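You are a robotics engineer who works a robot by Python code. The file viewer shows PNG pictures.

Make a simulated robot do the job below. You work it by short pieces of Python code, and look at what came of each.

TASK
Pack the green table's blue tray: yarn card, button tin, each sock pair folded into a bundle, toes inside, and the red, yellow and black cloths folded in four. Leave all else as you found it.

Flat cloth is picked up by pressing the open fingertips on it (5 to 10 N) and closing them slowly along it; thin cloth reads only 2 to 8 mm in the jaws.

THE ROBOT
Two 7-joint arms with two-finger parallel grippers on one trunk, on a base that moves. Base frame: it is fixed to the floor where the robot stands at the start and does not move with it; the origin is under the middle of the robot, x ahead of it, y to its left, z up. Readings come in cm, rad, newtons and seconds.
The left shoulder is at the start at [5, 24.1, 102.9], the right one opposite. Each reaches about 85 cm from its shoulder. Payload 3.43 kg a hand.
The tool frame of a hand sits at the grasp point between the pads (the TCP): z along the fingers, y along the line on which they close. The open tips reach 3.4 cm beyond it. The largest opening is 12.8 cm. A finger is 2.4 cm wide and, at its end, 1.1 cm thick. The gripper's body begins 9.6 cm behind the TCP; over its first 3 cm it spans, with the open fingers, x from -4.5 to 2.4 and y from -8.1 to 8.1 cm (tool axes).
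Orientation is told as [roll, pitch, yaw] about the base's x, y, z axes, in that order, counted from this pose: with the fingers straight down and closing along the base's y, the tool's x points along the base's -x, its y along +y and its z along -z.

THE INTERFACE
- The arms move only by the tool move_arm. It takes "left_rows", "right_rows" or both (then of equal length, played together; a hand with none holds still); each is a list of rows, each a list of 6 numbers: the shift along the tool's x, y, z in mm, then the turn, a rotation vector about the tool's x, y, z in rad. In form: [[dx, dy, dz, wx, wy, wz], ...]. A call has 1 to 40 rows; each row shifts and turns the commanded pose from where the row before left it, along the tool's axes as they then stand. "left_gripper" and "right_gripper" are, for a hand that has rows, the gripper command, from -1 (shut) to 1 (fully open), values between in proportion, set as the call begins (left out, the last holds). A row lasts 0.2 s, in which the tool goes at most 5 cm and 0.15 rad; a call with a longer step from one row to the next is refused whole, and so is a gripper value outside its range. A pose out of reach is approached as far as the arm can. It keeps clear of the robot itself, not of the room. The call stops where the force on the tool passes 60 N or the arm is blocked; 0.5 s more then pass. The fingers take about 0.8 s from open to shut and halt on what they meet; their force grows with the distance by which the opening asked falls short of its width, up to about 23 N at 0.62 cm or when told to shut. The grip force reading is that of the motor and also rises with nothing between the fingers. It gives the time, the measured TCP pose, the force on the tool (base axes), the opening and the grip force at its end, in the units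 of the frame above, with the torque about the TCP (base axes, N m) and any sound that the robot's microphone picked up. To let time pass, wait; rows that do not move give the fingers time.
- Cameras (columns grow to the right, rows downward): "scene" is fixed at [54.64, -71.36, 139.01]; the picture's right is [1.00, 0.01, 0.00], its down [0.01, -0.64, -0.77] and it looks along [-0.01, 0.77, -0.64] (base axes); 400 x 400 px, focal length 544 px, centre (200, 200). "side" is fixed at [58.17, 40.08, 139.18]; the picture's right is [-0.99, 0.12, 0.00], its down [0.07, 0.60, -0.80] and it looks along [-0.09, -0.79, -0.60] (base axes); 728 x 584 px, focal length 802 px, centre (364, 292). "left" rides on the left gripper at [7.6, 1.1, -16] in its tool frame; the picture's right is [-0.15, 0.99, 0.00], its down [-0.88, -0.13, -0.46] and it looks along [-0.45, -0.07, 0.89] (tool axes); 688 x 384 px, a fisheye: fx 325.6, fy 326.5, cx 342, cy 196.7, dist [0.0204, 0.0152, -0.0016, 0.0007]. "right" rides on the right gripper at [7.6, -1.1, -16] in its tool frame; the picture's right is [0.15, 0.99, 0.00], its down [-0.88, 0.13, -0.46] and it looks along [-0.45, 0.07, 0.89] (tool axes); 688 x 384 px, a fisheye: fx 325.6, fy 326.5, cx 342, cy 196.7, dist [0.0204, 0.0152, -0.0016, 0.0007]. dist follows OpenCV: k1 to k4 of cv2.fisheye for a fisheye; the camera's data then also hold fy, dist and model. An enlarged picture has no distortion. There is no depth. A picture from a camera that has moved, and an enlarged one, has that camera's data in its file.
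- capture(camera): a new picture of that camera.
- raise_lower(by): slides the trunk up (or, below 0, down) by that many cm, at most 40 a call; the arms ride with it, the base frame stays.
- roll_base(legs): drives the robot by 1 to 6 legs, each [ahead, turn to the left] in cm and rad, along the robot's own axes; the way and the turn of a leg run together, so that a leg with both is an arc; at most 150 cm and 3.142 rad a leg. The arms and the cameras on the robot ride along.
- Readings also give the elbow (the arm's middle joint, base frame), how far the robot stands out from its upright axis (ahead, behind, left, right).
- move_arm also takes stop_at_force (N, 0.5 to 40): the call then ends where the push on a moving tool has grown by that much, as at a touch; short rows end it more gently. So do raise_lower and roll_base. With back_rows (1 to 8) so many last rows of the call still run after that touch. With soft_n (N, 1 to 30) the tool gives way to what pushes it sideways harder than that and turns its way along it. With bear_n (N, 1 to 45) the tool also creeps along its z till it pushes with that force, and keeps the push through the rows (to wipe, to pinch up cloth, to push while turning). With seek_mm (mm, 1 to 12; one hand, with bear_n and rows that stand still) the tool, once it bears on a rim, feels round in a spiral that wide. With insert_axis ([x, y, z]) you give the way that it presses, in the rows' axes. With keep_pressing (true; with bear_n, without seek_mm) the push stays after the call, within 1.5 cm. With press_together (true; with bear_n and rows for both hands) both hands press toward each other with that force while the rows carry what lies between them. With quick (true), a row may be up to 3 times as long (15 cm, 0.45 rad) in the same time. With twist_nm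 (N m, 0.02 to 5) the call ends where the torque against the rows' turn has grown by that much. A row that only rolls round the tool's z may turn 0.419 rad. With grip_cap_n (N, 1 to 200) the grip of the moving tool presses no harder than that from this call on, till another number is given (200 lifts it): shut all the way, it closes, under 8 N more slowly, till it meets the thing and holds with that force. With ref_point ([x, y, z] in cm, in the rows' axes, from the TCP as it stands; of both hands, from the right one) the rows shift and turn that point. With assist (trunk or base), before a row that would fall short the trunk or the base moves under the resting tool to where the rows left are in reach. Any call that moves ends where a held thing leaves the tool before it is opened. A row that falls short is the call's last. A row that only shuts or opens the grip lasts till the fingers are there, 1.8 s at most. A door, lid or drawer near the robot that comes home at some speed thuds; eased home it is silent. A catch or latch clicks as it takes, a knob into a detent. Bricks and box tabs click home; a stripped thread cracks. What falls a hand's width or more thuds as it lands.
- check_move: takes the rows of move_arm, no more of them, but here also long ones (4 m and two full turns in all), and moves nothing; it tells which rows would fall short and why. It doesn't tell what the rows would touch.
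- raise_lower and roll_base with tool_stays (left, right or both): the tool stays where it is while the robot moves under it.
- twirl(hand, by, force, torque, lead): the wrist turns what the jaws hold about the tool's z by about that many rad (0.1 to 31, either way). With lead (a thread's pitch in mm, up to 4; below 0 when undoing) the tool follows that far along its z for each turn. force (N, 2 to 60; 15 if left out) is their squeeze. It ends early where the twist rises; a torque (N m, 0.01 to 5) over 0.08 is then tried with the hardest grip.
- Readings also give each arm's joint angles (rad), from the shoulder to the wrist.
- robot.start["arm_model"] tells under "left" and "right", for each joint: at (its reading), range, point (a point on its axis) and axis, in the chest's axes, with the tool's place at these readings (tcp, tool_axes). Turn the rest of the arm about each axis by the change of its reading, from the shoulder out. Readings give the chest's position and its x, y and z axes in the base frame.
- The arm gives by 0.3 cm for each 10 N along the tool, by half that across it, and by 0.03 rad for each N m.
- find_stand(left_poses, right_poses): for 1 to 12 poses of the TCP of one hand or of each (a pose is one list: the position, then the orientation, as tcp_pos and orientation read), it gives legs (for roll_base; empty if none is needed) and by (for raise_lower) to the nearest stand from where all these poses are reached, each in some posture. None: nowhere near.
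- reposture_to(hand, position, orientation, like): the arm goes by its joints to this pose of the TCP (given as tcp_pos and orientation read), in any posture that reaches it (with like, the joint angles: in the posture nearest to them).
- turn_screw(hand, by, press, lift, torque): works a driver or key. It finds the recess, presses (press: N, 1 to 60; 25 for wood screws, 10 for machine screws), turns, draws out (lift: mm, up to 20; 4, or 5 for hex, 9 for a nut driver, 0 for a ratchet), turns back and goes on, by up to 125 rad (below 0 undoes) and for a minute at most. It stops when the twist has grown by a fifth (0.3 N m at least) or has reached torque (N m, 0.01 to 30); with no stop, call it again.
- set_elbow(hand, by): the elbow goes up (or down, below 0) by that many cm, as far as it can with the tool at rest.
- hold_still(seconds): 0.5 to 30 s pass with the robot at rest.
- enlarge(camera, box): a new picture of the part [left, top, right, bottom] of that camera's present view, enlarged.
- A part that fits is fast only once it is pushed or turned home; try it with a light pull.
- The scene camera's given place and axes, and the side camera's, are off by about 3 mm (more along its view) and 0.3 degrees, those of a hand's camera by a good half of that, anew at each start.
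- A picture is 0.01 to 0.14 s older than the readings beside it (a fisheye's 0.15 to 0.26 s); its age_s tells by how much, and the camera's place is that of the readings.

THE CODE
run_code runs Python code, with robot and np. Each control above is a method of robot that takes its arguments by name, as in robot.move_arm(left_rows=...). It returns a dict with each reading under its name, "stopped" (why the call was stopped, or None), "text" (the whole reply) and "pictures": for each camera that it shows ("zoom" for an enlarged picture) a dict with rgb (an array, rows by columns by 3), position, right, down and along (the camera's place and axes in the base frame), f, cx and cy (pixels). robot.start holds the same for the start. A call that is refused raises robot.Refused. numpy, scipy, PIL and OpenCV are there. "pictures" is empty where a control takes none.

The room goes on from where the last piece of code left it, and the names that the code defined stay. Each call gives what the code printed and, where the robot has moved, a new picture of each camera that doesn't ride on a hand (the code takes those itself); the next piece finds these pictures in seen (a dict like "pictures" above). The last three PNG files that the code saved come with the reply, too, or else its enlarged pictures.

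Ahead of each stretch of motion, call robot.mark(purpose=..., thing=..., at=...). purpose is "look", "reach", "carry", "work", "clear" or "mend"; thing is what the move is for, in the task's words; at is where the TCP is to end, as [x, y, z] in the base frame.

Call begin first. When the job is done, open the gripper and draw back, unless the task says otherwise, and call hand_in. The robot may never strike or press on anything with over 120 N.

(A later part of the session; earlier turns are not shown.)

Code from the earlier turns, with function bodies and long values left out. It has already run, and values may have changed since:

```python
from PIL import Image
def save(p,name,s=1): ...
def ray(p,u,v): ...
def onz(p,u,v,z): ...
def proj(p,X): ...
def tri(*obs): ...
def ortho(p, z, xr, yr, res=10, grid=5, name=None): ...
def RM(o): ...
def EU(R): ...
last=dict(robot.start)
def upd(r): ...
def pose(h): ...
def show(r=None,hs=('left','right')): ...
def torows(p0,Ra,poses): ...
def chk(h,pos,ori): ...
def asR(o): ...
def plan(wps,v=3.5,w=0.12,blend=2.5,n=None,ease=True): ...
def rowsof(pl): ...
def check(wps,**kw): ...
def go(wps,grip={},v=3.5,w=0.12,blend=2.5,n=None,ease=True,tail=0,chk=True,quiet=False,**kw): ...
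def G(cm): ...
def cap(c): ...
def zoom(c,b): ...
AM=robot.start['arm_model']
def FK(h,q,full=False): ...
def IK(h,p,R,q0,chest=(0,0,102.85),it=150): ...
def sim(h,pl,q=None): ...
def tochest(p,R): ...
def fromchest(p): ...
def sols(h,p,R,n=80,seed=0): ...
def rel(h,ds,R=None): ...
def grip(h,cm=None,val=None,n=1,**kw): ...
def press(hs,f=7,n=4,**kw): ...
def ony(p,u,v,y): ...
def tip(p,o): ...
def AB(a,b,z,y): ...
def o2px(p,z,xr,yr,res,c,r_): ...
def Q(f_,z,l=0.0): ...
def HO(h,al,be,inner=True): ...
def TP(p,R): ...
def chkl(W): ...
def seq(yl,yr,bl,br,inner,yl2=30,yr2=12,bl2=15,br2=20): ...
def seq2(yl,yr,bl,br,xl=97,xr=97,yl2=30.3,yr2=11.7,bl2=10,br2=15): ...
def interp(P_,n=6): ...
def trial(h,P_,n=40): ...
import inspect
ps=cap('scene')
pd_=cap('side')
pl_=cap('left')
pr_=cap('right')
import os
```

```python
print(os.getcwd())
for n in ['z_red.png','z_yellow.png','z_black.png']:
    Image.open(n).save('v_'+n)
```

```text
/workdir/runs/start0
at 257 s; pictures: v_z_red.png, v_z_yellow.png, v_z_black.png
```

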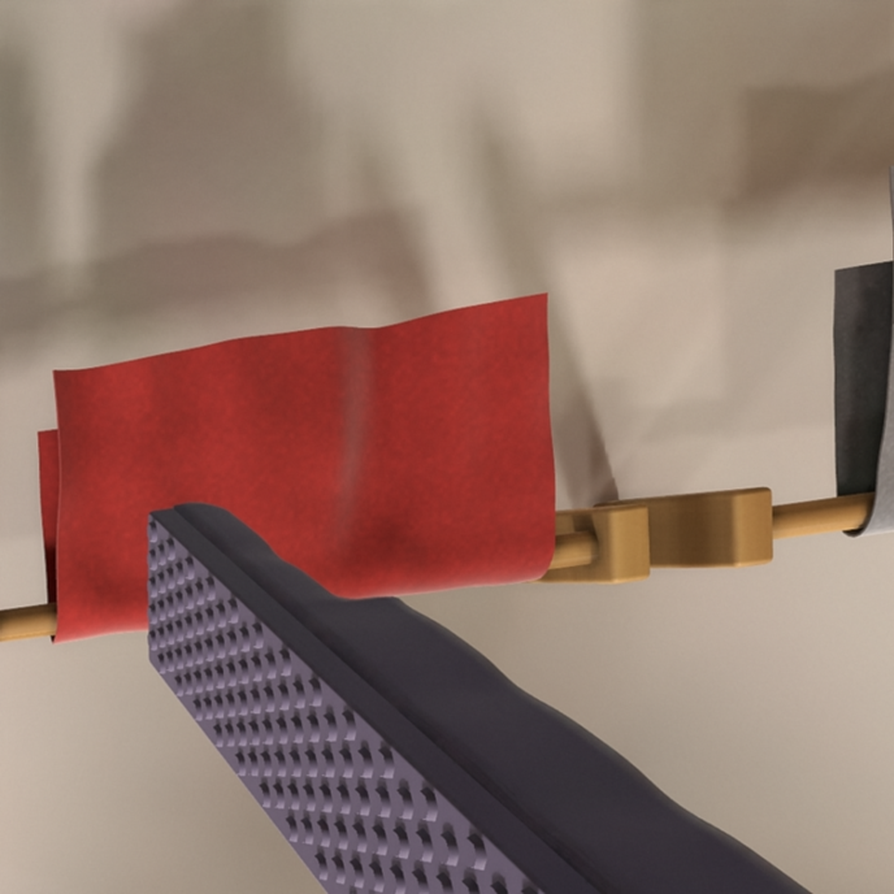

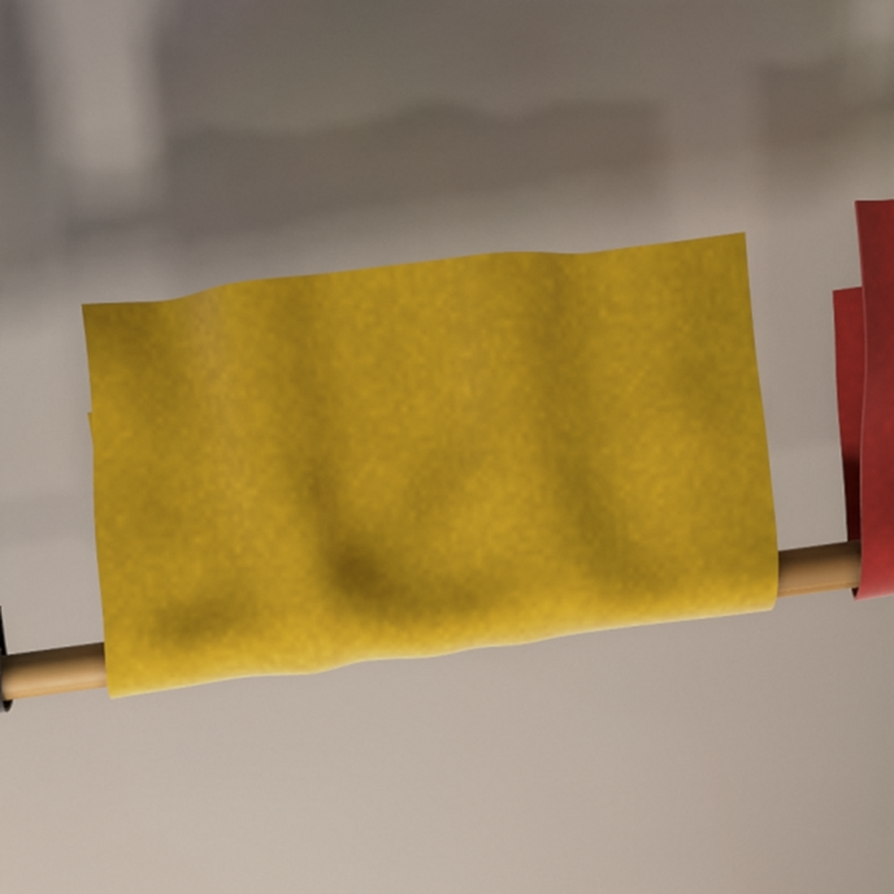

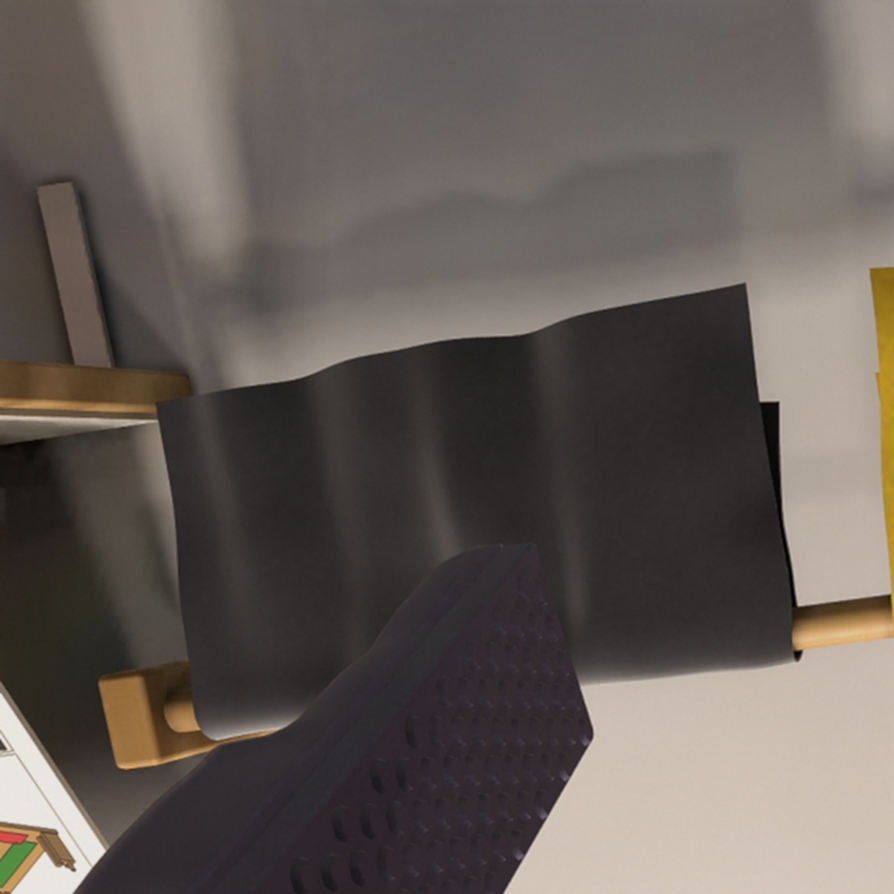

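```python
np.set_printoptions(precision=2,suppress=True,linewidth=200)
def body(h,q,op=7):
    t,Rt,pts,_=FK(h,q,True); ca=np.array(last['chest axes']).T
    t=fromchest(t); R=ca@Rt; pts=fromchest(pts)
    loc=[[0,s*(op/2+1.1),3.4] for s in(1,-1)]+[[x,y,z] for x in(-4.5,2.4) for y in(-8.1,8.1) for z in(-9.6,-12.6)]+[[10,0,-16]]
    return t,R,t+np.array(loc)@R.T,pts[3],pts[5]
def jpath(h,q0,q1,n=10):
    for s in np.linspace(0,1,n+1):
        q=np.array(q0)*(1-s)+np.array(q1)*s
        t,R,B,el,wr=body(h,q)
        print('%.1f tcp'%s,t,'z',R[:,2],'minz %.1f maxx %.1f'%(B[:,2].min(),B[:,0].max()),'el',el,'wr',wr)
PRE={}
for h,x,y,b,qs in (('left',95,45.2,10,[[1.44,1.28,-1.82,1.8,-1.42,-1.08,1.09],[1.62,1.26,-2.04,1.8,-1.38,-1.14,1.1]]),('right',97,28.3,28,[[1.6,-0.05,-1.97,1.31,-0.8,-1.2,0.47],[1.34,0.01,-1.63,1.31,-1.07,-0.98,0.29]])):
    R=HO(h,40,b,False); p=np.array([x,y,111.8])-R[:,2]*(3.4+6.5)
    PRE[h]=(p,R)
    for q in qs:
        (q1,ok,el),=sim(h,[(p,R)],q)
        print(h,p,EU(R),q1,ok)
        jpath(h,last[h+'_joint angles'],q1)
```

```text
left [ 87.53  46.92 105.53] [ 2.26  0.11 -1.71] [ 1.45  1.31 -1.82  1.79 -1.44 -1.07  1.13] True
0.0 tcp [85.04  3.02 90.99] z [ 0.   -0.43 -0.9 ] minz 87.9 maxx 93.1 el [ 64.66  35.34 110.42] wr [ 84.98  13.26 112.26]
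0.1 tcp [89.74  4.85 90.66] z [ 0.17 -0.55 -0.82] minz 87.8 maxx 96.5 el [ 64.49  39.   109.17] wr [ 85.83  17.83 109.98]
0.2 tcp [93.9   7.56 90.92] z [ 0.33 -0.63 -0.7 ] minz 88.4 maxx 99.0 el [ 63.84  42.58 107.86] wr [ 86.1   22.37 107.55]
0.3 tcp [97.29 11.1  91.72] z [ 0.49 -0.67 -0.57] minz 89.2 maxx 102.3 el [ 62.72  46.04 106.56] wr [ 85.79  26.81 105.06]
0.4 tcp [99.68 15.37 92.97] z [ 0.63 -0.67 -0.41] minz 90.3 maxx 104.6 el [ 61.15  49.31 105.3 ] wr [ 84.91  31.1  102.55]
0.5 tcp [100.92  20.24  94.61] z [ 0.74 -0.63 -0.23] minz 89.3 maxx 105.7 el [ 59.15  52.36 104.14] wr [ 83.49  35.18 100.09]
0.6 tcp [100.89  25.52  96.56] z [ 0.82 -0.57 -0.05] minz 88.6 maxx 105.7 el [ 56.76  55.14 103.13] wr [81.56 39.01 97.76]
0.7 tcp [99.52 31.03 98.72] z [ 0.86 -0.49  0.13] minz 88.1 maxx 104.4 el [ 54.02  57.62 102.3 ] wr [79.16 42.55 95.59]
0.8 tcp [ 96.8   36.56 101.  ] z [ 0.87 -0.39  0.31] minz 88.3 maxx 101.8 el [ 50.98  59.76 101.68] wr [76.34 45.75 93.65]
0.9 tcp [ 92.77  41.92 103.3 ] z [ 0.83 -0.28  0.48] minz 89.2 maxx 98.1 el [ 47.69  61.52 101.32] wr [73.17 48.58 91.97]
1.0 tcp [ 87.52  46.92 105.53] z [ 0.75 -0.17  0.63] minz 90.8 maxx 93.0 el [ 44.22  62.89 101.22] wr [69.71 51.02 90.59]
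left [ 87.53  46.92 105.53] [ 2.26  0.11 -1.71] [ 1.63  1.29 -2.04  1.79 -1.41 -1.13  1.13] True
0.0 tcp [85.04  3.02 90.99] z [ 0.   -0.43 -0.9 ] minz 87.9 maxx 93.1 el [ 64.66  35.34 110.42] wr [ 84.98  13.26 112.26]
0.1 tcp [90.01  5.15 90.86] z [ 0.18 -0.54 -0.82] minz 87.9 maxx 96.6 el [ 64.39  38.95 109.67] wr [ 85.78  17.83 110.31]
0.2 tcp [94.34  8.12 91.32] z [ 0.35 -0.6  -0.71] minz 88.9 maxx 99.5 el [ 63.69  42.48 108.86] wr [ 86.04  22.39 108.18]
0.3 tcp [97.78 11.81 92.29] z [ 0.51 -0.64 -0.58] minz 89.9 maxx 102.9 el [ 62.56  45.9  107.99] wr [ 85.75  26.87 105.92]
0.4 tcp [100.13  16.12  93.69] z [ 0.64 -0.64 -0.42] minz 91.2 maxx 105.1 el [ 61.03  49.14 107.1 ] wr [ 84.92  31.22 103.57]
0.5 tcp [101.27  20.89  95.42] z [ 0.75 -0.61 -0.24] minz 90.6 maxx 106.1 el [ 59.12  52.17 106.21] wr [ 83.54  35.36 101.2 ]
0.6 tcp [101.11  25.98  97.39] z [ 0.83 -0.56 -0.06] minz 89.7 maxx 105.9 el [ 56.84  54.94 105.35] wr [81.64 39.24 98.84]
0.7 tcp [99.63 31.27 99.49] z [ 0.86 -0.49  0.12] minz 89.1 maxx 104.5 el [ 54.22  57.41 104.55] wr [79.25 42.8  96.55]
0.8 tcp [ 96.84  36.6  101.62] z [ 0.87 -0.4   0.31] minz 89.0 maxx 101.9 el [ 51.32  59.56 103.82] wr [76.43 45.98 94.38]
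0.9 tcp [ 92.78  41.87 103.67] z [ 0.83 -0.29  0.48] minz 89.6 maxx 98.1 el [ 48.16  61.34 103.19] wr [73.23 48.73 92.38]
1.0 tcp [ 87.52  46.92 105.52] z [ 0.75 -0.17  0.63] minz 90.8 maxx 93.0 el [ 44.8   62.74 102.66] wr [69.71 51.02 90.59]
right [ 90.3   23.65 106.18] [-2.21  0.31  1.96] [ 1.63  0.04 -1.98  1.41 -0.81 -1.21  0.48] True
0.0 tcp [ 69.97 -16.    98.02] z [ 0.03  0.87 -0.5 ] minz 96.3 maxx 77.8 el [ 41.36 -45.2  102.62] wr [ 69.24 -36.48 109.73]
0.1 tcp [ 76.42 -11.33  97.93] z [ 0.16  0.9  -0.41] minz 96.1 maxx 83.2 el [ 45.48 -44.01 101.94] wr [ 72.72 -32.57 107.54]
0.2 tcp [82.18 -6.68 97.9 ] z [ 0.28  0.9  -0.32] minz 95.2 maxx 87.6 el [ 49.42 -42.24 101.49] wr [ 75.61 -28.03 105.51]
0.3 tcp [87.14 -2.1  97.92] z [ 0.39  0.89 -0.24] minz 93.5 maxx 92.3 el [ 53.1  -39.95 101.26] wr [ 77.83 -23.02 103.63]
0.4 tcp [91.16  2.36 98.06] z [ 0.5   0.85 -0.16] minz 92.1 maxx 96.2 el [ 56.42 -37.17 101.24] wr [ 79.33 -17.7  101.89]
0.5 tcp [94.13  6.64 98.44] z [ 0.6   0.8  -0.08] minz 91.0 maxx 99.1 el [ 59.33 -33.96 101.4 ] wr [ 80.08 -12.24 100.26]
0.6 tcp [95.97 10.7  99.19] z [0.67 0.74 0.02] minz 90.3 maxx 100.9 el [ 61.76 -30.4  101.73] wr [80.12 -6.78 98.7 ]
0.7 tcp [ 96.57  14.49 100.38] z [0.72 0.68 0.13] minz 89.8 maxx 101.5 el [ 63.67 -26.55 102.19] wr [79.48 -1.47 97.19]
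0.8 tcp [ 95.86  17.97 102.02] z [0.75 0.61 0.27] minz 89.8 maxx 100.9 el [ 65.01 -22.49 102.74] wr [78.24  3.58 95.72]
0.9 tcp [ 93.77  21.06 104.02] z [0.73 0.54 0.41] minz 90.4 maxx 98.9 el [ 65.78 -18.3  103.33] wr [76.5   8.28 94.25]
1.0 tcp [ 90.31  23.65 106.18] z [0.68 0.47 0.57] minz 91.5 maxx 95.6 el [ 65.95 -14.06 103.94] wr [74.35 12.57 92.78]
right [ 90.3   23.65 106.18] [-2.21  0.31  1.96] [ 1.36  0.11 -1.62  1.41 -1.06 -0.98  0.28] True
0.0 tcp [ 69.97 -16.    98.02] z [ 0.03  0.87 -0.5 ] minz 96.3 maxx 77.8 el [ 41.36 -45.2  102.62] wr [ 69.24 -36.48 109.73]
0.1 tcp [ 76.19 -11.87  97.62] z [ 0.15  0.89 -0.43] minz 95.9 maxx 83.0 el [ 45.26 -44.08 101.77] wr [ 72.54 -32.91 107.66]
0.2 tcp [81.78 -7.63 97.4 ] z [ 0.27  0.9  -0.35] minz 95.4 maxx 87.3 el [ 48.97 -42.44 100.92] wr [ 75.35 -28.8  105.61]
0.3 tcp [86.59 -3.32 97.41] z [ 0.38  0.89 -0.26] minz 93.8 maxx 91.9 el [ 52.43 -40.32 100.1 ] wr [ 77.58 -24.23 103.61]
0.4 tcp [90.52  1.03 97.69] z [ 0.48  0.86 -0.17] minz 92.4 maxx 95.8 el [ 55.56 -37.74  99.32] wr [ 79.19 -19.29 101.68]
0.5 tcp [93.43  5.35 98.3 ] z [ 0.56  0.82 -0.07] minz 91.3 maxx 98.7 el [ 58.33 -34.75  98.6 ] wr [ 80.12 -14.08  99.85]
0.6 tcp [95.24  9.6  99.26] z [0.63 0.77 0.05] minz 90.5 maxx 100.4 el [ 60.68 -31.42  97.95] wr [80.36 -8.69 98.14]
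0.7 tcp [ 95.85  13.67 100.6 ] z [0.68 0.72 0.17] minz 89.9 maxx 101.0 el [ 62.58 -27.8   97.37] wr [79.89 -3.23 96.56]
0.8 tcp [ 95.23  17.46 102.27] z [0.7  0.65 0.3 ] minz 89.8 maxx 100.4 el [ 63.98 -23.96  96.89] wr [78.71  2.19 95.14]
0.9 tcp [ 93.36  20.84 104.18] z [0.7  0.57 0.44] minz 90.4 maxx 98.6 el [ 64.86 -19.96  96.51] wr [76.85  7.49 93.87]
1.0 tcp [ 90.31  23.65 106.18] z [0.68 0.47 0.57] minz 91.5 maxx 95.6 el [ 65.23 -15.87  96.24] wr [74.35 12.57 92.78]
at 257 s; pictures: none, as the robot has not moved
```

```python
def simplan(W,step=3,q0=None,**kw):
    pl=plan(W,**kw); out={}
    for h in pl:
        tr=sim(h,pl[h],None if q0 is None else q0[h]); out[h]=tr[-1][0]
        print(h,len(tr),'rows')
        for i in list(range(0,len(tr),step))+[len(tr)-1]:
            q,ok,el=tr[i]; t,R,B,el,wr=body(h,q)
            print('  %2d'%i,ok,'tcp',t,'q',q,'minz %.1f maxx %.1f'%(B[:,2].min(),B[:,0].max()),'el',el.round(0),'wr',wr.round(0))
    return out
W={h:[PRE[h]] for h in PRE}
simplan(W,v=3.5,w=0.12)
print(check(W))
S_=seq2(45.2,28.3,10,28,xl=95)
print(chkl({h:[PRE[h]]+S_[h][1:-1] for h in S_}))
```

```text
left 24 rows
   0 True tcp [85.02  3.66 91.19] q [ 1.82  0.16 -1.69  1.07 -1.01  1.24 -0.71] minz 88.2 maxx 93.1 el [ 65.  37. 110.] wr [ 85.  15. 112.]
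   3 True tcp [85.34  9.03 92.96] q [ 1.73  0.48 -1.6   1.31 -0.93  1.07 -0.7 ] minz 90.2 maxx 93.3 el [ 63.  46. 107.] wr [ 84.  25. 110.]
   6 True tcp [85.69 15.01 94.94] q [ 1.57  0.75 -1.47  1.46 -0.77  0.92 -0.77] minz 92.5 maxx 92.8 el [ 58.  53. 103.] wr [ 83.  36. 106.]
   9 True tcp [86.03 20.98 96.93] q [ 1.34  0.94 -1.29  1.54 -0.51  0.8  -0.92] minz 92.1 maxx 91.8 el [54. 58. 99.] wr [ 80.  43. 102.]
  12 True tcp [86.38 26.95 98.91] q [ 1.07  1.06 -1.07  1.58 -0.17  0.73 -1.12] minz 90.2 maxx 91.6 el [49. 60. 96.] wr [77. 49. 97.]
  15 True tcp [ 86.72  32.92 100.89] q [ 0.77  1.11 -0.82  1.63  0.21  0.68 -1.33] minz 88.7 maxx 92.0 el [46. 61. 93.] wr [74. 51. 93.]
  18 True tcp [ 87.07  38.9  102.87] q [ 0.48  1.09 -0.55  1.69  0.58  0.62 -1.53] minz 88.5 maxx 92.5 el [43. 60. 90.] wr [72. 52. 91.]
  21 True tcp [ 87.41  44.87 104.85] q [ 0.27  0.96 -0.24  1.76  0.89  0.49 -1.71] minz 89.9 maxx 92.9 el [41. 59. 86.] wr [70. 51. 90.]
  23 True tcp [ 87.53  46.92 105.53] q [ 0.24  0.87 -0.13  1.79  0.98  0.42 -1.79] minz 90.8 maxx 93.1 el [41. 57. 84.] wr [70. 51. 91.]
right 24 rows
   0 True tcp [ 70.29 -15.41  98.13] q [ 1.38  1.42 -1.15  1.8  -0.57  1.33 -1.14] minz 96.4 maxx 78.1 el [ 42. -45. 103.] wr [ 69. -36. 109.]
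   3 True tcp [ 72.77 -10.55  99.13] q [ 1.32  1.35 -1.17  1.83 -0.46  1.11 -1.09] minz 97.0 maxx 80.4 el [ 44. -45. 102.] wr [ 71. -33. 107.]
   6 True tcp [ 75.54  -5.16 100.24] q [ 1.25  1.25 -1.18  1.87 -0.34  0.85 -1.08] minz 95.3 maxx 82.5 el [ 46. -44. 100.] wr [ 72. -28. 103.]
   9 True tcp [ 78.3    0.23 101.36] q [ 1.15  1.11 -1.15  1.9  -0.2   0.58 -1.13] minz 93.6 maxx 84.3 el [ 50. -42.  97.] wr [ 73. -23. 100.]
  12 True tcp [ 81.07   5.62 102.47] q [ 1.01  0.9  -1.05  1.9  -0.08  0.33 -1.23] minz 92.0 maxx 86.2 el [ 53. -38.  93.] wr [ 73. -16.  97.]
  15 True tcp [ 83.83  11.02 103.58] q [ 0.84  0.6  -0.9   1.85 -0.05  0.13 -1.34] minz 91.0 maxx 89.0 el [ 56. -31.  86.] wr [74. -8. 95.]
  18 True tcp [ 86.59  16.41 104.69] q [ 0.7   0.22 -0.74  1.72 -0.12  0.01 -1.46] minz 90.7 maxx 91.8 el [ 56. -20.  81.] wr [74.  0. 93.]
  21 True tcp [ 89.36  21.8  105.8 ] q [ 0.59 -0.22 -0.55  1.51 -0.26  0.05 -1.6 ] minz 91.1 maxx 94.6 el [53. -7. 79.] wr [74.  9. 93.]
  23 True tcp [ 90.31  23.65 106.18] q [ 0.57 -0.38 -0.46  1.41 -0.31  0.1  -1.67] minz 91.5 maxx 95.6 el [52. -2. 80.] wr [74. 13. 93.]
24 rows: every row is in reach
right hand would fall short: row 2, 3, 4, 5, 6, 7 (row 2: the arm would meet the robot's body; short by 4.2 cm and 0.0 rad; another posture of the arm reaches the last pose; with assist the robot looks for a place from which the rows are in reach)
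at 257 s; pictures: scene, side
```

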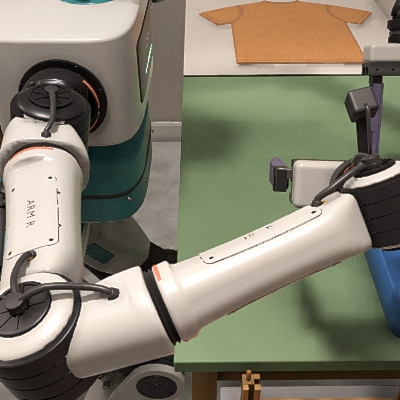

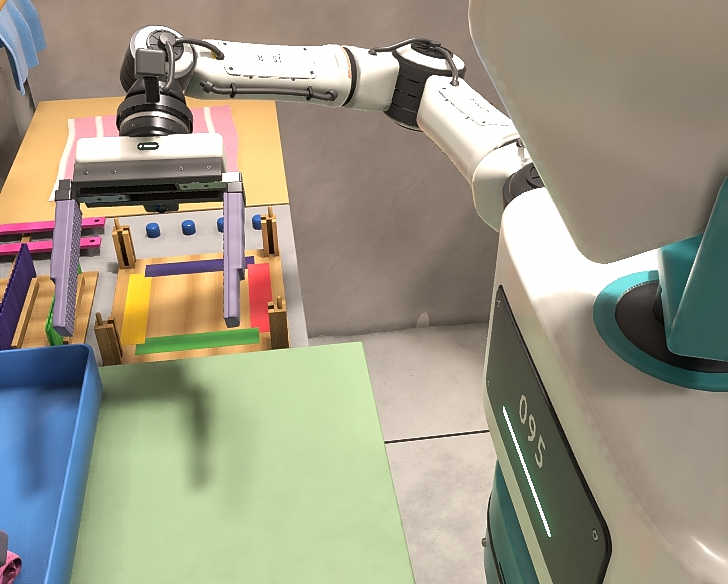

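```python
def jposes(h,q0,q1,bulge,n=12):
    out=[]
    for s in np.linspace(0,1,n+1)[1:]:
        q=np.array(q0)*(1-s)+np.array(q1)*s+np.array(bulge)*4*s*(1-s)
        t,R,B,el,wr=body(h,q); out.append((t,R))
    return out
QT={'left':sim('left',[PRE['left']],[1.63,1.29,-2.04,1.79,-1.41,-1.13,1.13])[0][0],'right':sim('right',[PRE['right']],[1.63,0.04,-1.98,1.41,-0.81,-1.21,0.48])[0][0]}
BU={'left':[0,0.3,0,0.55,0,0,0],'right':[0,0.2,0,0.4,0,0,0]}
W={h:jposes(h,last[h+'_joint angles'],QT[h],BU[h]) for h in QT}
for h in W: W[h][-1]=PRE[h]
simplan(W,v=3.5,w=0.12,blend=1)
print(check(W,blend=1))
print(chkl({h:W[h]+S_[h][1:-1] for h in S_}))
```

```text
left 26 rows
   0 True tcp [85.11  3.59 90.72] q [ 1.82  0.16 -1.7   1.08 -1.02  1.23 -0.69] minz 87.7 maxx 93.1 el [ 65.  37. 110.] wr [ 85.  14. 112.]
   3 True tcp [85.49  7.87 89.27] q [ 1.78  0.44 -1.73  1.41 -1.09  0.93 -0.44] minz 86.5 maxx 92.4 el [ 63.  45. 109.] wr [ 82.  22. 108.]
   6 True tcp [84.83 11.2  89.44] q [ 1.75  0.68 -1.76  1.67 -1.14  0.63 -0.2 ] minz 86.6 maxx 90.1 el [ 59.  52. 107.] wr [ 78.  28. 104.]
   9 True tcp [84.43 14.11 91.12] q [ 1.72  0.87 -1.8   1.85 -1.19  0.35  0.02] minz 88.1 maxx 89.3 el [ 56.  56. 106.] wr [ 74.  33. 102.]
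  12 True tcp [84.73 17.53 93.73] q [ 1.72  1.01 -1.86  1.96 -1.2   0.07  0.2 ] minz 88.2 maxx 89.5 el [ 52.  59. 105.] wr [72. 36. 99.]
  15 True tcp [85.75 22.26 96.85] q [ 1.53  1.14 -1.71  2.02 -1.19 -0.14  0.31] minz 88.2 maxx 90.4 el [ 49.  61. 102.] wr [70. 39. 97.]
  18 True tcp [ 87.07  28.63 100.02] q [ 1.35  1.23 -1.56  2.02 -1.32 -0.38  0.58] minz 88.5 maxx 91.9 el [ 46.  62. 100.] wr [69. 42. 95.]
  21 True tcp [ 87.97  37.1  102.97] q [ 1.25  1.29 -1.53  1.95 -1.42 -0.68  0.85] minz 89.4 maxx 93.1 el [ 44.  63. 100.] wr [69. 46. 93.]
  24 True tcp [ 87.63  45.85 105.27] q [ 1.19  1.31 -1.51  1.81 -1.49 -0.97  1.09] minz 90.6 maxx 93.1 el [44. 63. 99.] wr [70. 50. 91.]
  25 True tcp [ 87.53  46.92 105.53] q [ 1.18  1.31 -1.51  1.79 -1.49 -1.    1.12] minz 90.8 maxx 93.1 el [44. 63. 99.] wr [70. 51. 91.]
right 26 rows
   0 True tcp [ 70.3  -15.03  97.91] q [ 1.38  1.42 -1.15  1.81 -0.59  1.31 -1.12] minz 96.2 maxx 78.1 el [ 42. -45. 103.] wr [ 69. -36. 109.]
   3 True tcp [72.87 -7.58 97.42] q [ 1.36  1.32 -1.19  1.94 -0.64  0.99 -0.9 ] minz 95.5 maxx 80.0 el [ 44. -44. 102.] wr [ 70. -29. 107.]
   6 True tcp [75.45 -1.03 97.79] q [ 1.35  1.2  -1.25  2.01 -0.71  0.68 -0.66] minz 94.3 maxx 81.5 el [ 48. -43. 101.] wr [ 70. -23. 105.]
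   9 True tcp [78.19  4.14 98.54] q [ 1.38  1.07 -1.35  2.02 -0.8   0.38 -0.41] minz 92.8 maxx 83.1 el [ 51. -41. 100.] wr [ 71. -18. 103.]
  12 True tcp [81.24  8.43 99.26] q [ 1.48  0.93 -1.54  2.   -0.86  0.07 -0.18] minz 91.6 maxx 86.1 el [ 55. -38. 101.] wr [ 71. -13. 101.]
  15 True tcp [84.58 12.16 99.87] q [ 1.55  0.76 -1.68  1.93 -0.76 -0.24 -0.1 ] minz 90.5 maxx 89.3 el [ 59. -35. 102.] wr [72. -8. 99.]
  18 True tcp [ 87.9   15.7  100.62] q [ 1.47  0.58 -1.65  1.82 -0.71 -0.48 -0.07] minz 89.5 maxx 92.6 el [ 62. -30. 100.] wr [73. -2. 97.]
  21 True tcp [ 90.37  19.44 102.35] q [ 1.34  0.36 -1.55  1.66 -0.83 -0.68  0.01] minz 89.5 maxx 95.3 el [ 64. -24.  96.] wr [74.  5. 95.]
  24 True tcp [ 90.42  23.19 105.7 ] q [ 1.24  0.13 -1.47  1.44 -1.12 -0.85  0.19] minz 91.1 maxx 95.6 el [ 64. -17.  93.] wr [74. 12. 93.]
  25 True tcp [ 90.31  23.65 106.18] q [ 1.24  0.1  -1.46  1.41 -1.16 -0.87  0.22] minz 91.5 maxx 95.6 el [ 64. -16.  93.] wr [74. 13. 93.]
26 rows: every row is in reach
every row is in reach
at 257 s; pictures: scene, side
```

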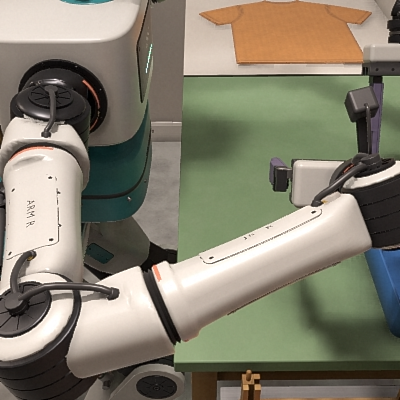

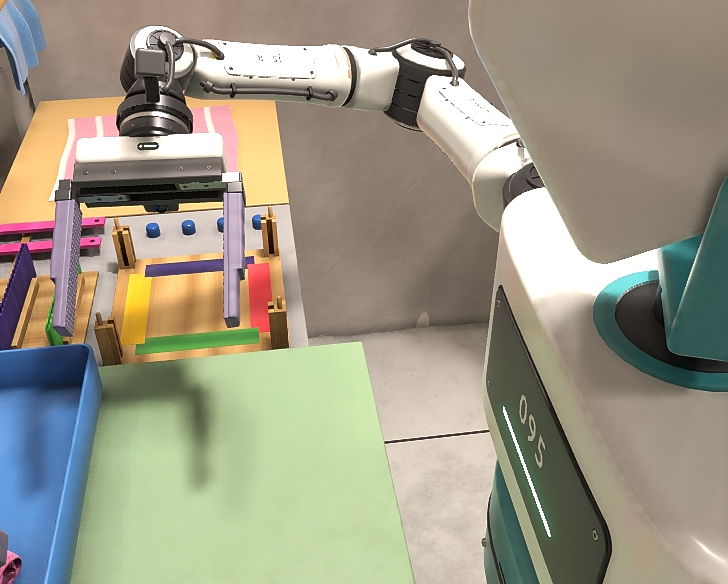

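```python
def cloud(p,R,op=7):
    loc=[[0,s*(op/2+0.6),z] for s in(1,-1) for z in np.linspace(-9,3.4,6)]+[[x,y,z] for x in(-4.5,2.4) for y in np.linspace(-8.1,8.1,5) for z in(-9.6,-12.6,-16)]+[[x,0,-16] for x in(5,8,10)]+[[x,y,z] for z in(-20,-24) for x,y in((4.5,0),(-4.5,0),(0,4.5),(0,-4.5))]
    return p+np.array(loc)@R.T
def gap(pl,op=7):
    return np.array([np.linalg.norm(cloud(*a,op)[:,None]-cloud(*b,op)[None],axis=2).min() for a,b in zip(pl['left'],pl['right'])])
def jp2(h,q0,q1,bulge,ss,dz=0):
    out=[]
    for s in ss:
        q=np.array(q0)*(1-s)+np.array(q1)*s+np.array(bulge)*4*s*(1-s)
        t,R,B,el,wr=body(h,q); out.append((t+[0,0,dz*np.sin(np.pi*min(1,s*1.3))],R))
    return out
u=np.linspace(0,1,15)[1:]
W={'left':jp2('left',last['left_joint angles'],QT['left'],BU['left'],np.clip(u*1.2,0,1),3.0),
   'right':jp2('right',last['right_joint angles'],QT['right'],BU['right'],u**1.35,0.5)}
for h in W: W[h][-1]=PRE[h]
simplan(W,v=3.8,w=0.135,blend=1,step=4)
print(gap(plan(W,v=3.8,w=0.135,blend=1)))
print(check(W,v=3.8,w=0.135,blend=1))
print(chkl({h:W[h]+S_[h][1:-1] for h in S_}))
```

```text
left 26 rows
   0 True tcp [85.13  3.68 90.91] q [ 1.82  0.16 -1.7   1.08 -1.02  1.23 -0.68] minz 87.9 maxx 93.1 el [ 65.  37. 110.] wr [ 85.  14. 112.]
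   4 True tcp [85.15  9.79 91.46] q [ 1.8   0.58 -1.73  1.56 -1.1   0.8  -0.3 ] minz 88.7 maxx 91.2 el [ 61.  49. 109.] wr [ 80.  25. 108.]
   8 True tcp [84.43 14.4  94.28] q [ 1.77  0.88 -1.78  1.86 -1.17  0.38  0.07] minz 91.2 maxx 89.3 el [ 55.  56. 107.] wr [ 74.  33. 104.]
  12 True tcp [85.34 20.37 97.8 ] q [ 1.78  1.09 -1.91  2.01 -1.19 -0.08  0.34] minz 90.2 maxx 90.0 el [ 50.  60. 106.] wr [ 70.  38. 100.]
  16 True tcp [ 87.3   30.01 100.76] q [ 1.5   1.24 -1.75  2.01 -1.33 -0.48  0.66] minz 88.8 maxx 92.1 el [ 46.  62. 102.] wr [68. 43. 95.]
  20 True tcp [ 87.89  43.73 104.76] q [ 1.37  1.31 -1.71  1.85 -1.44 -0.94  1.04] minz 90.3 maxx 93.3 el [ 44.  63. 101.] wr [69. 49. 91.]
  24 True tcp [ 87.53  46.92 105.53] q [ 1.35  1.31 -1.71  1.79 -1.46 -1.05  1.12] minz 90.8 maxx 93.1 el [ 44.  63. 101.] wr [70. 51. 91.]
  25 True tcp [ 87.53  46.92 105.53] q [ 1.35  1.31 -1.71  1.79 -1.46 -1.05  1.12] minz 90.8 maxx 93.1 el [ 44.  63. 101.] wr [70. 51. 91.]
right 26 rows
   0 True tcp [ 70.11 -15.62  97.97] q [ 1.38  1.42 -1.15  1.8  -0.59  1.34 -1.14] minz 96.3 maxx 77.9 el [ 41. -45. 103.] wr [ 69. -36. 110.]
   4 True tcp [ 72.   -10.09  97.65] q [ 1.37  1.36 -1.18  1.9  -0.62  1.1  -0.97] minz 95.8 maxx 79.4 el [ 43. -45. 102.] wr [ 70. -31. 108.]
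   8 True tcp [74.52 -3.19 97.98] q [ 1.36  1.24 -1.23  1.99 -0.68  0.79 -0.73] minz 95.3 maxx 81.0 el [ 47. -43. 101.] wr [ 70. -25. 106.]
  12 True tcp [77.69  3.34 98.9 ] q [ 1.38  1.09 -1.33  2.02 -0.79  0.44 -0.44] minz 93.6 maxx 82.6 el [ 51. -41. 100.] wr [ 70. -19. 103.]
  16 True tcp [82.18  9.53 99.85] q [ 1.54  0.88 -1.61  1.99 -0.86 -0.03 -0.11] minz 91.7 maxx 87.0 el [ 56. -37. 102.] wr [ 71. -11. 101.]
  20 True tcp [ 88.05  15.91 100.77] q [ 1.5   0.56 -1.68  1.82 -0.72 -0.51 -0.04] minz 89.6 maxx 92.8 el [ 62. -30. 101.] wr [73. -2. 97.]
  24 True tcp [ 90.42  23.06 105.58] q [ 1.27  0.14 -1.5   1.45 -1.09 -0.86  0.2 ] minz 91.1 maxx 95.6 el [ 65. -17.  94.] wr [74. 11. 93.]
  25 True tcp [ 90.31  23.65 106.18] q [ 1.26  0.1  -1.5   1.41 -1.14 -0.89  0.23] minz 91.5 maxx 95.6 el [ 65. -16.  94.] wr [74. 13. 93.]
[18.35 18.56 18.25 17.4  16.12 14.81 13.44 12.24 11.28 10.67 10.49 10.75 11.46 12.54 13.08 13.8  14.92 16.57 18.73 21.24 23.74 25.06 23.9  22.63 21.66 21.19]
26 rows: every row is in reach
every row is in reach
at 257 s; pictures: scene, side
```

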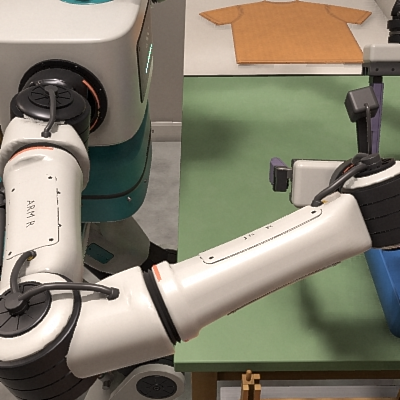

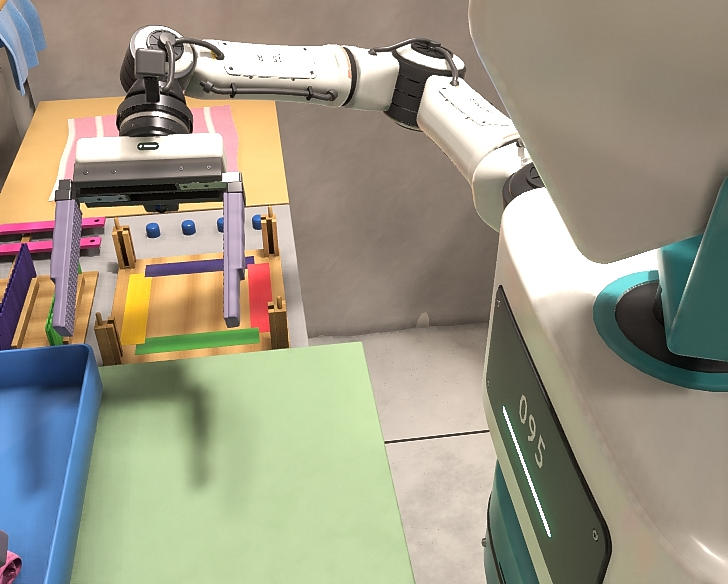

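```python
robot.mark(purpose='reach',thing='red cloth',at=[float(x) for x in PRE['left'][0]])
r=go(W,grip={'left':G(6),'right':G(6)},v=3.8,w=0.135,blend=1)
L7=cap('left'); R11=cap('right')
save(L7,'l.png',1.6); save(R11,'r.png',1.6)
```

```text
t 263.0 stopped None base [29.7, 9.64, 0.011] chest [29.74, 9.26, 103.0] out [66.0, 28.0, 60.0, 31.0]
  left [87.57, 46.93, 105.32] [2.258, 0.108, -1.705] F [0.2, -2.7, 2.2] open 6.05 gf 0.2 q [1.243, 1.311, -1.587, 1.792, -1.478, -1.021, 1.119] elb [43.7, 62.9, 99.8]
  right [90.17, 23.66, 106.23] [-2.213, 0.309, 1.958] F [-0.5, 0.6, 1.0] open 5.98 gf 0.0 q [1.23, 0.101, -1.456, 1.412, -1.169, -0.866, 0.216] elb [64.2, -15.8, 92.8]
at 263 s; pictures: scene, side, l.png, r.png
```

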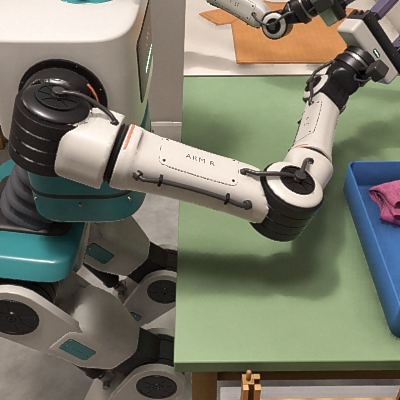

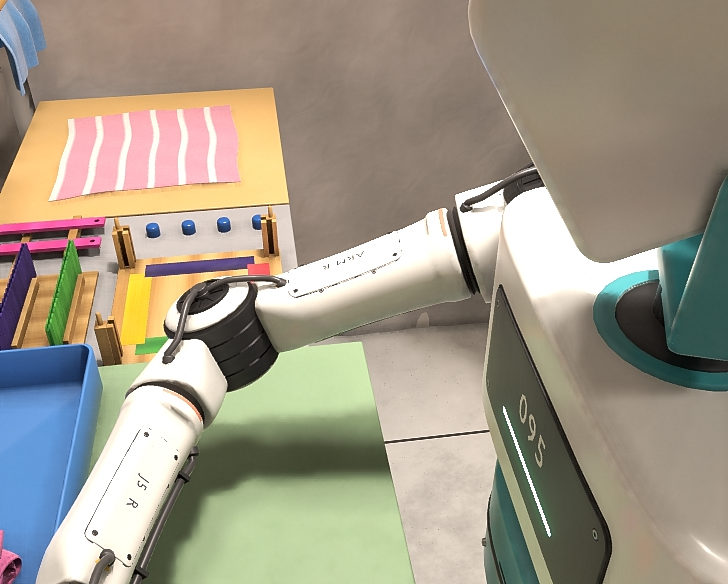

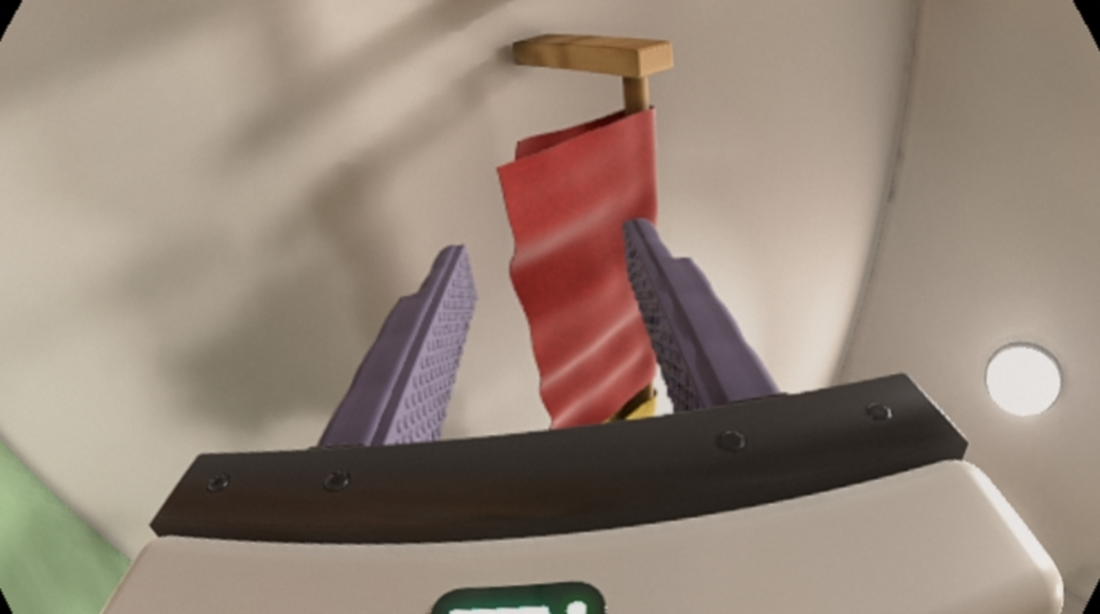

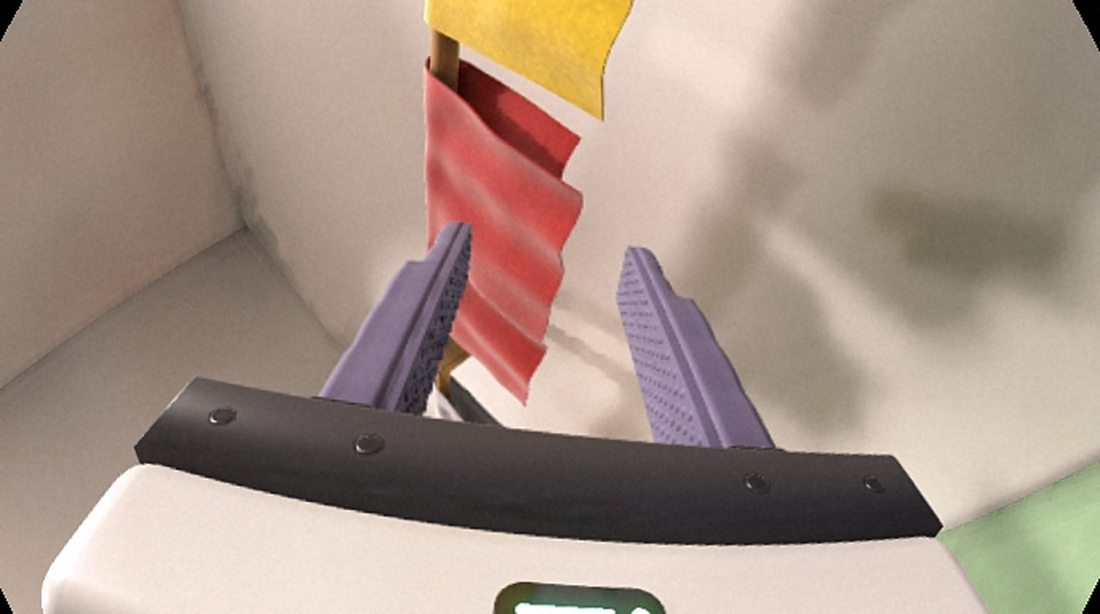

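```python
ZA=zoom('left',[270,50,490,270]); ZB2=zoom('right',[220,40,440,260])
save(ZA,'za.png'); save(ZB2,'zb.png')
print(tri((L7,498/1.6,168/1.6),(R11,526/1.6,404/1.6)))
for u,v in [(498,168),(506,205),(514,240),(510,268),(522,305),(533,340),(541,385),(552,425)]: print('L',onz(L7,u/1.6,v/1.6,110.1))
for u,v in [(581,196),(578,220),(561,250),(563,275),(551,305),(545,345),(526,404)]: print('R',onz(R11,u/1.6,v/1.6,110.0))
```

```text
(array([ 96.58,  48.24, 110.41]), [0.18, 0.18])
L [ 96.45  48.34 110.1 ]
L [ 96.39  46.3  110.1 ]
L [ 96.31  44.26 110.1 ]
L [ 97.3   42.12 110.1 ]
L [ 96.86  39.72 110.1 ]
L [ 96.47  37.25 110.1 ]
L [ 96.64  33.26 110.1 ]
L [ 96.33  29.45 110.1 ]
R [ 96.35  25.09 110.  ]
R [ 96.58  26.79 110.  ]
R [ 95.73  28.34 110.  ]
R [ 96.44  30.88 110.  ]
R [ 95.96  33.2  110.  ]
R [ 96.32  37.98 110.  ]
R [ 95.66  46.11 110.  ]
at 263 s; pictures: za.png, zb.png
```

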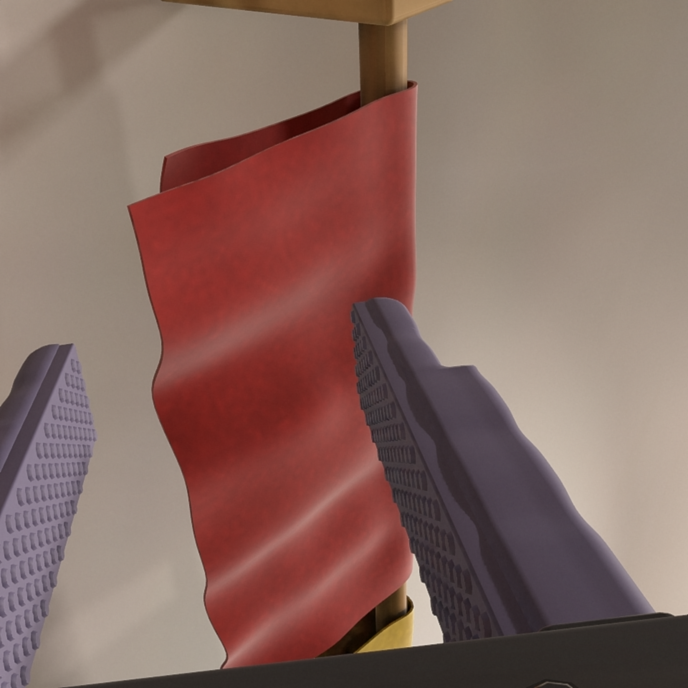

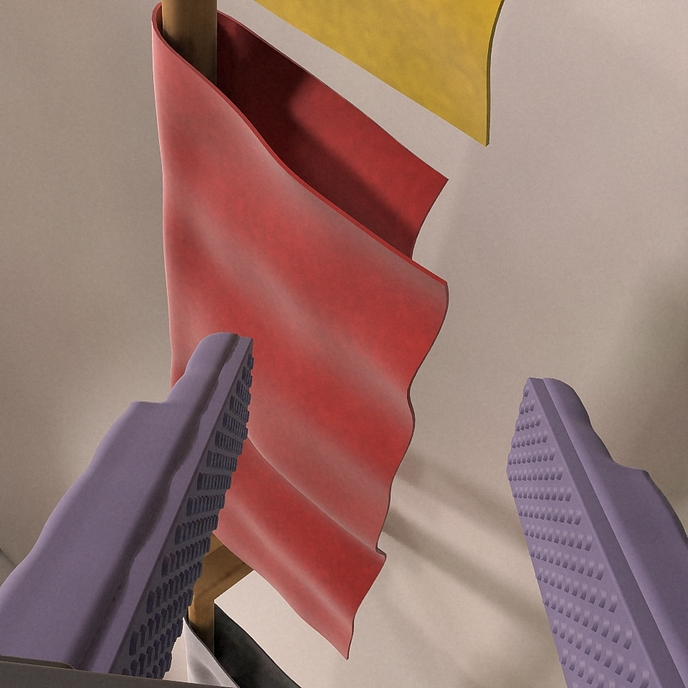

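```python
print([onz(R11,u/1.6,v/1.6,110.35) for u,v in [(581,196),(578,220),(561,250),(563,275)]])
def OO(h,a,b): return HO(h,a,b,False)
def two(x,yc,z,a,hw,B):
    xs=x if hasattr(x,'__len__') else (x,x); zs=z if hasattr(z,'__len__') else (z,z)
    return {'left':TP([xs[0],yc+hw,zs[0]],OO('left',a,B[0])),'right':TP([xs[1],yc-hw,zs[1]],OO('right',a,B[1]))}
def WP(*ks): return {h:[k[h] for k in ks] for h in ks[0]}
B=(10,28)
g0=two(97.3,36.85,112.55,40,9.15,B)
seqA=[g0,two(89,36,115,12,9.2,B),two(78,32,114,-35,9.3,B),two(78,24,109,-58,9.35,B),two(80,21,103,-62,9.35,B),two(63,21,86,-85,9.35,B),two(69,21,85.5,-103,9.35,B),two(75,21,79.6,-116,9.35,B)]
def simseq(W,n=5,q0=None):
    for h in W:
        lo,hi=np.array(AM[h]['range']).T
        P_=interp([pose(h)]+W[h],n); tr=sim(h,P_,None if q0 is None else q0[h])
        for i in range(n,len(tr),n):
            q,ok,el=tr[i]; t,R,Bd,el,wr=body(h,q,0)
            print(h,all(x[1] for x in tr[i-n:i+1]),'tcp',t.round(1),'q',q,'marg %.2f'%min(np.minimum(x[0]-lo,hi-x[0]).min() for x in tr[i-n:i+1]),'el',el.round(0),'wr',wr.round(0))
simseq(WP(*seqA))
print(chkl(WP(*seqA)))
```

```text
[array([ 96.89,  25.66, 110.35]), array([ 97.13,  27.42, 110.35]), array([ 96.25,  29.03, 110.35]), array([ 96.98,  31.65, 110.35])]
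left True tcp [ 94.7  46.6 110.4] q [ 1.36  1.13 -1.53  1.55 -1.46 -0.85  1.18] marg 0.72 el [ 49.  61. 100.] wr [77. 51. 95.]
left True tcp [ 85.7  45.8 114.3] q [ 1.73  1.54 -1.51  2.11  0.04 -0.39 -0.03] marg 0.40 el [ 37.  64. 104.] wr [ 63.  50. 109.]
left True tcp [ 75.3  41.9 115.9] q [ 2.14  1.31 -1.22  2.    1.61 -1.47 -0.91] marg 0.33 el [ 42.  63. 109.] wr [ 56.  46. 129.]
left True tcp [ 76.2  33.9 111.8] q [ 2.14  0.97 -1.31  1.79  1.76 -1.7  -0.72] marg 0.31 el [ 50.  58. 114.] wr [ 64.  38. 132.]
left True tcp [ 78.4  30.9 105.9] q [ 2.03  0.92 -1.37  1.83  1.71 -1.61 -0.66] marg 0.31 el [ 52.  57. 112.] wr [ 67.  35. 126.]
left True tcp [62.7 30.9 89.3] q [ 1.83  1.18 -1.48  2.33  1.87 -1.55 -0.41] marg 0.19 el [ 47.  61. 107.] wr [ 61.  35. 112.]
left True tcp [69.8 30.9 88.8] q [ 1.76  0.91 -1.55  1.79  2.01 -1.71 -0.62] marg 0.19 el [ 55.  57. 107.] wr [ 75.  35. 111.]
left True tcp [76.5 30.9 82.6] q [ 1.61  0.63 -1.63  1.23  2.02 -1.82 -0.89] marg 0.19 el [ 61.  50. 104.] wr [ 87.  35. 104.]
right True tcp [ 95.   26.1 110.6] q [ 1.34 -0.03 -1.42  1.14 -1.17 -0.75  0.34] marg 0.37 el [ 65. -12.  96.] wr [79. 15. 97.]
right True tcp [ 86.1  25.2 114.4] q [ 1.45  0.05 -1.22  1.72 -0.11 -1.11 -0.4 ] marg 0.37 el [ 66. -14. 100.] wr [ 66.  14. 110.]
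right True tcp [ 75.5  21.1 115.7] q [ 1.64 -0.1  -0.77  1.75  0.77 -1.83 -0.42] marg 0.18 el [ 65. -10. 107.] wr [ 58.  10. 128.]
right True tcp [ 76.4  13.1 111.5] q [ 1.54  0.02 -0.56  1.69  1.07 -2.01 -0.43] marg 0.00 el [ 66. -14. 104.] wr [ 65.   2. 129.]
right True tcp [ 78.6  10.1 105.6] q [ 1.38  0.11 -0.56  1.75  1.07 -1.97 -0.49] marg 0.00 el [ 66. -17.  99.] wr [ 69.  -1. 124.]
right True tcp [62.7 10.1 89. ] q [ 0.95  0.21 -0.68  2.24  1.26 -1.99 -0.02] marg 0.00 el [ 61. -20.  86.] wr [ 61.  -1. 110.]
right True tcp [69.7 10.1 88.4] q [ 1.01  0.17 -0.62  1.75  1.42 -2.   -0.21] marg 0.01 el [ 62. -19.  88.] wr [ 74.  -1. 109.]
right True tcp [76.3 10.1 82.3] q [ 1.05  0.1  -0.66  1.21  1.41 -1.96 -0.51] marg 0.01 el [ 63. -17.  89.] wr [ 85.  -1. 101.]
every row is in reach
at 263 s; pictures: scene, side
```

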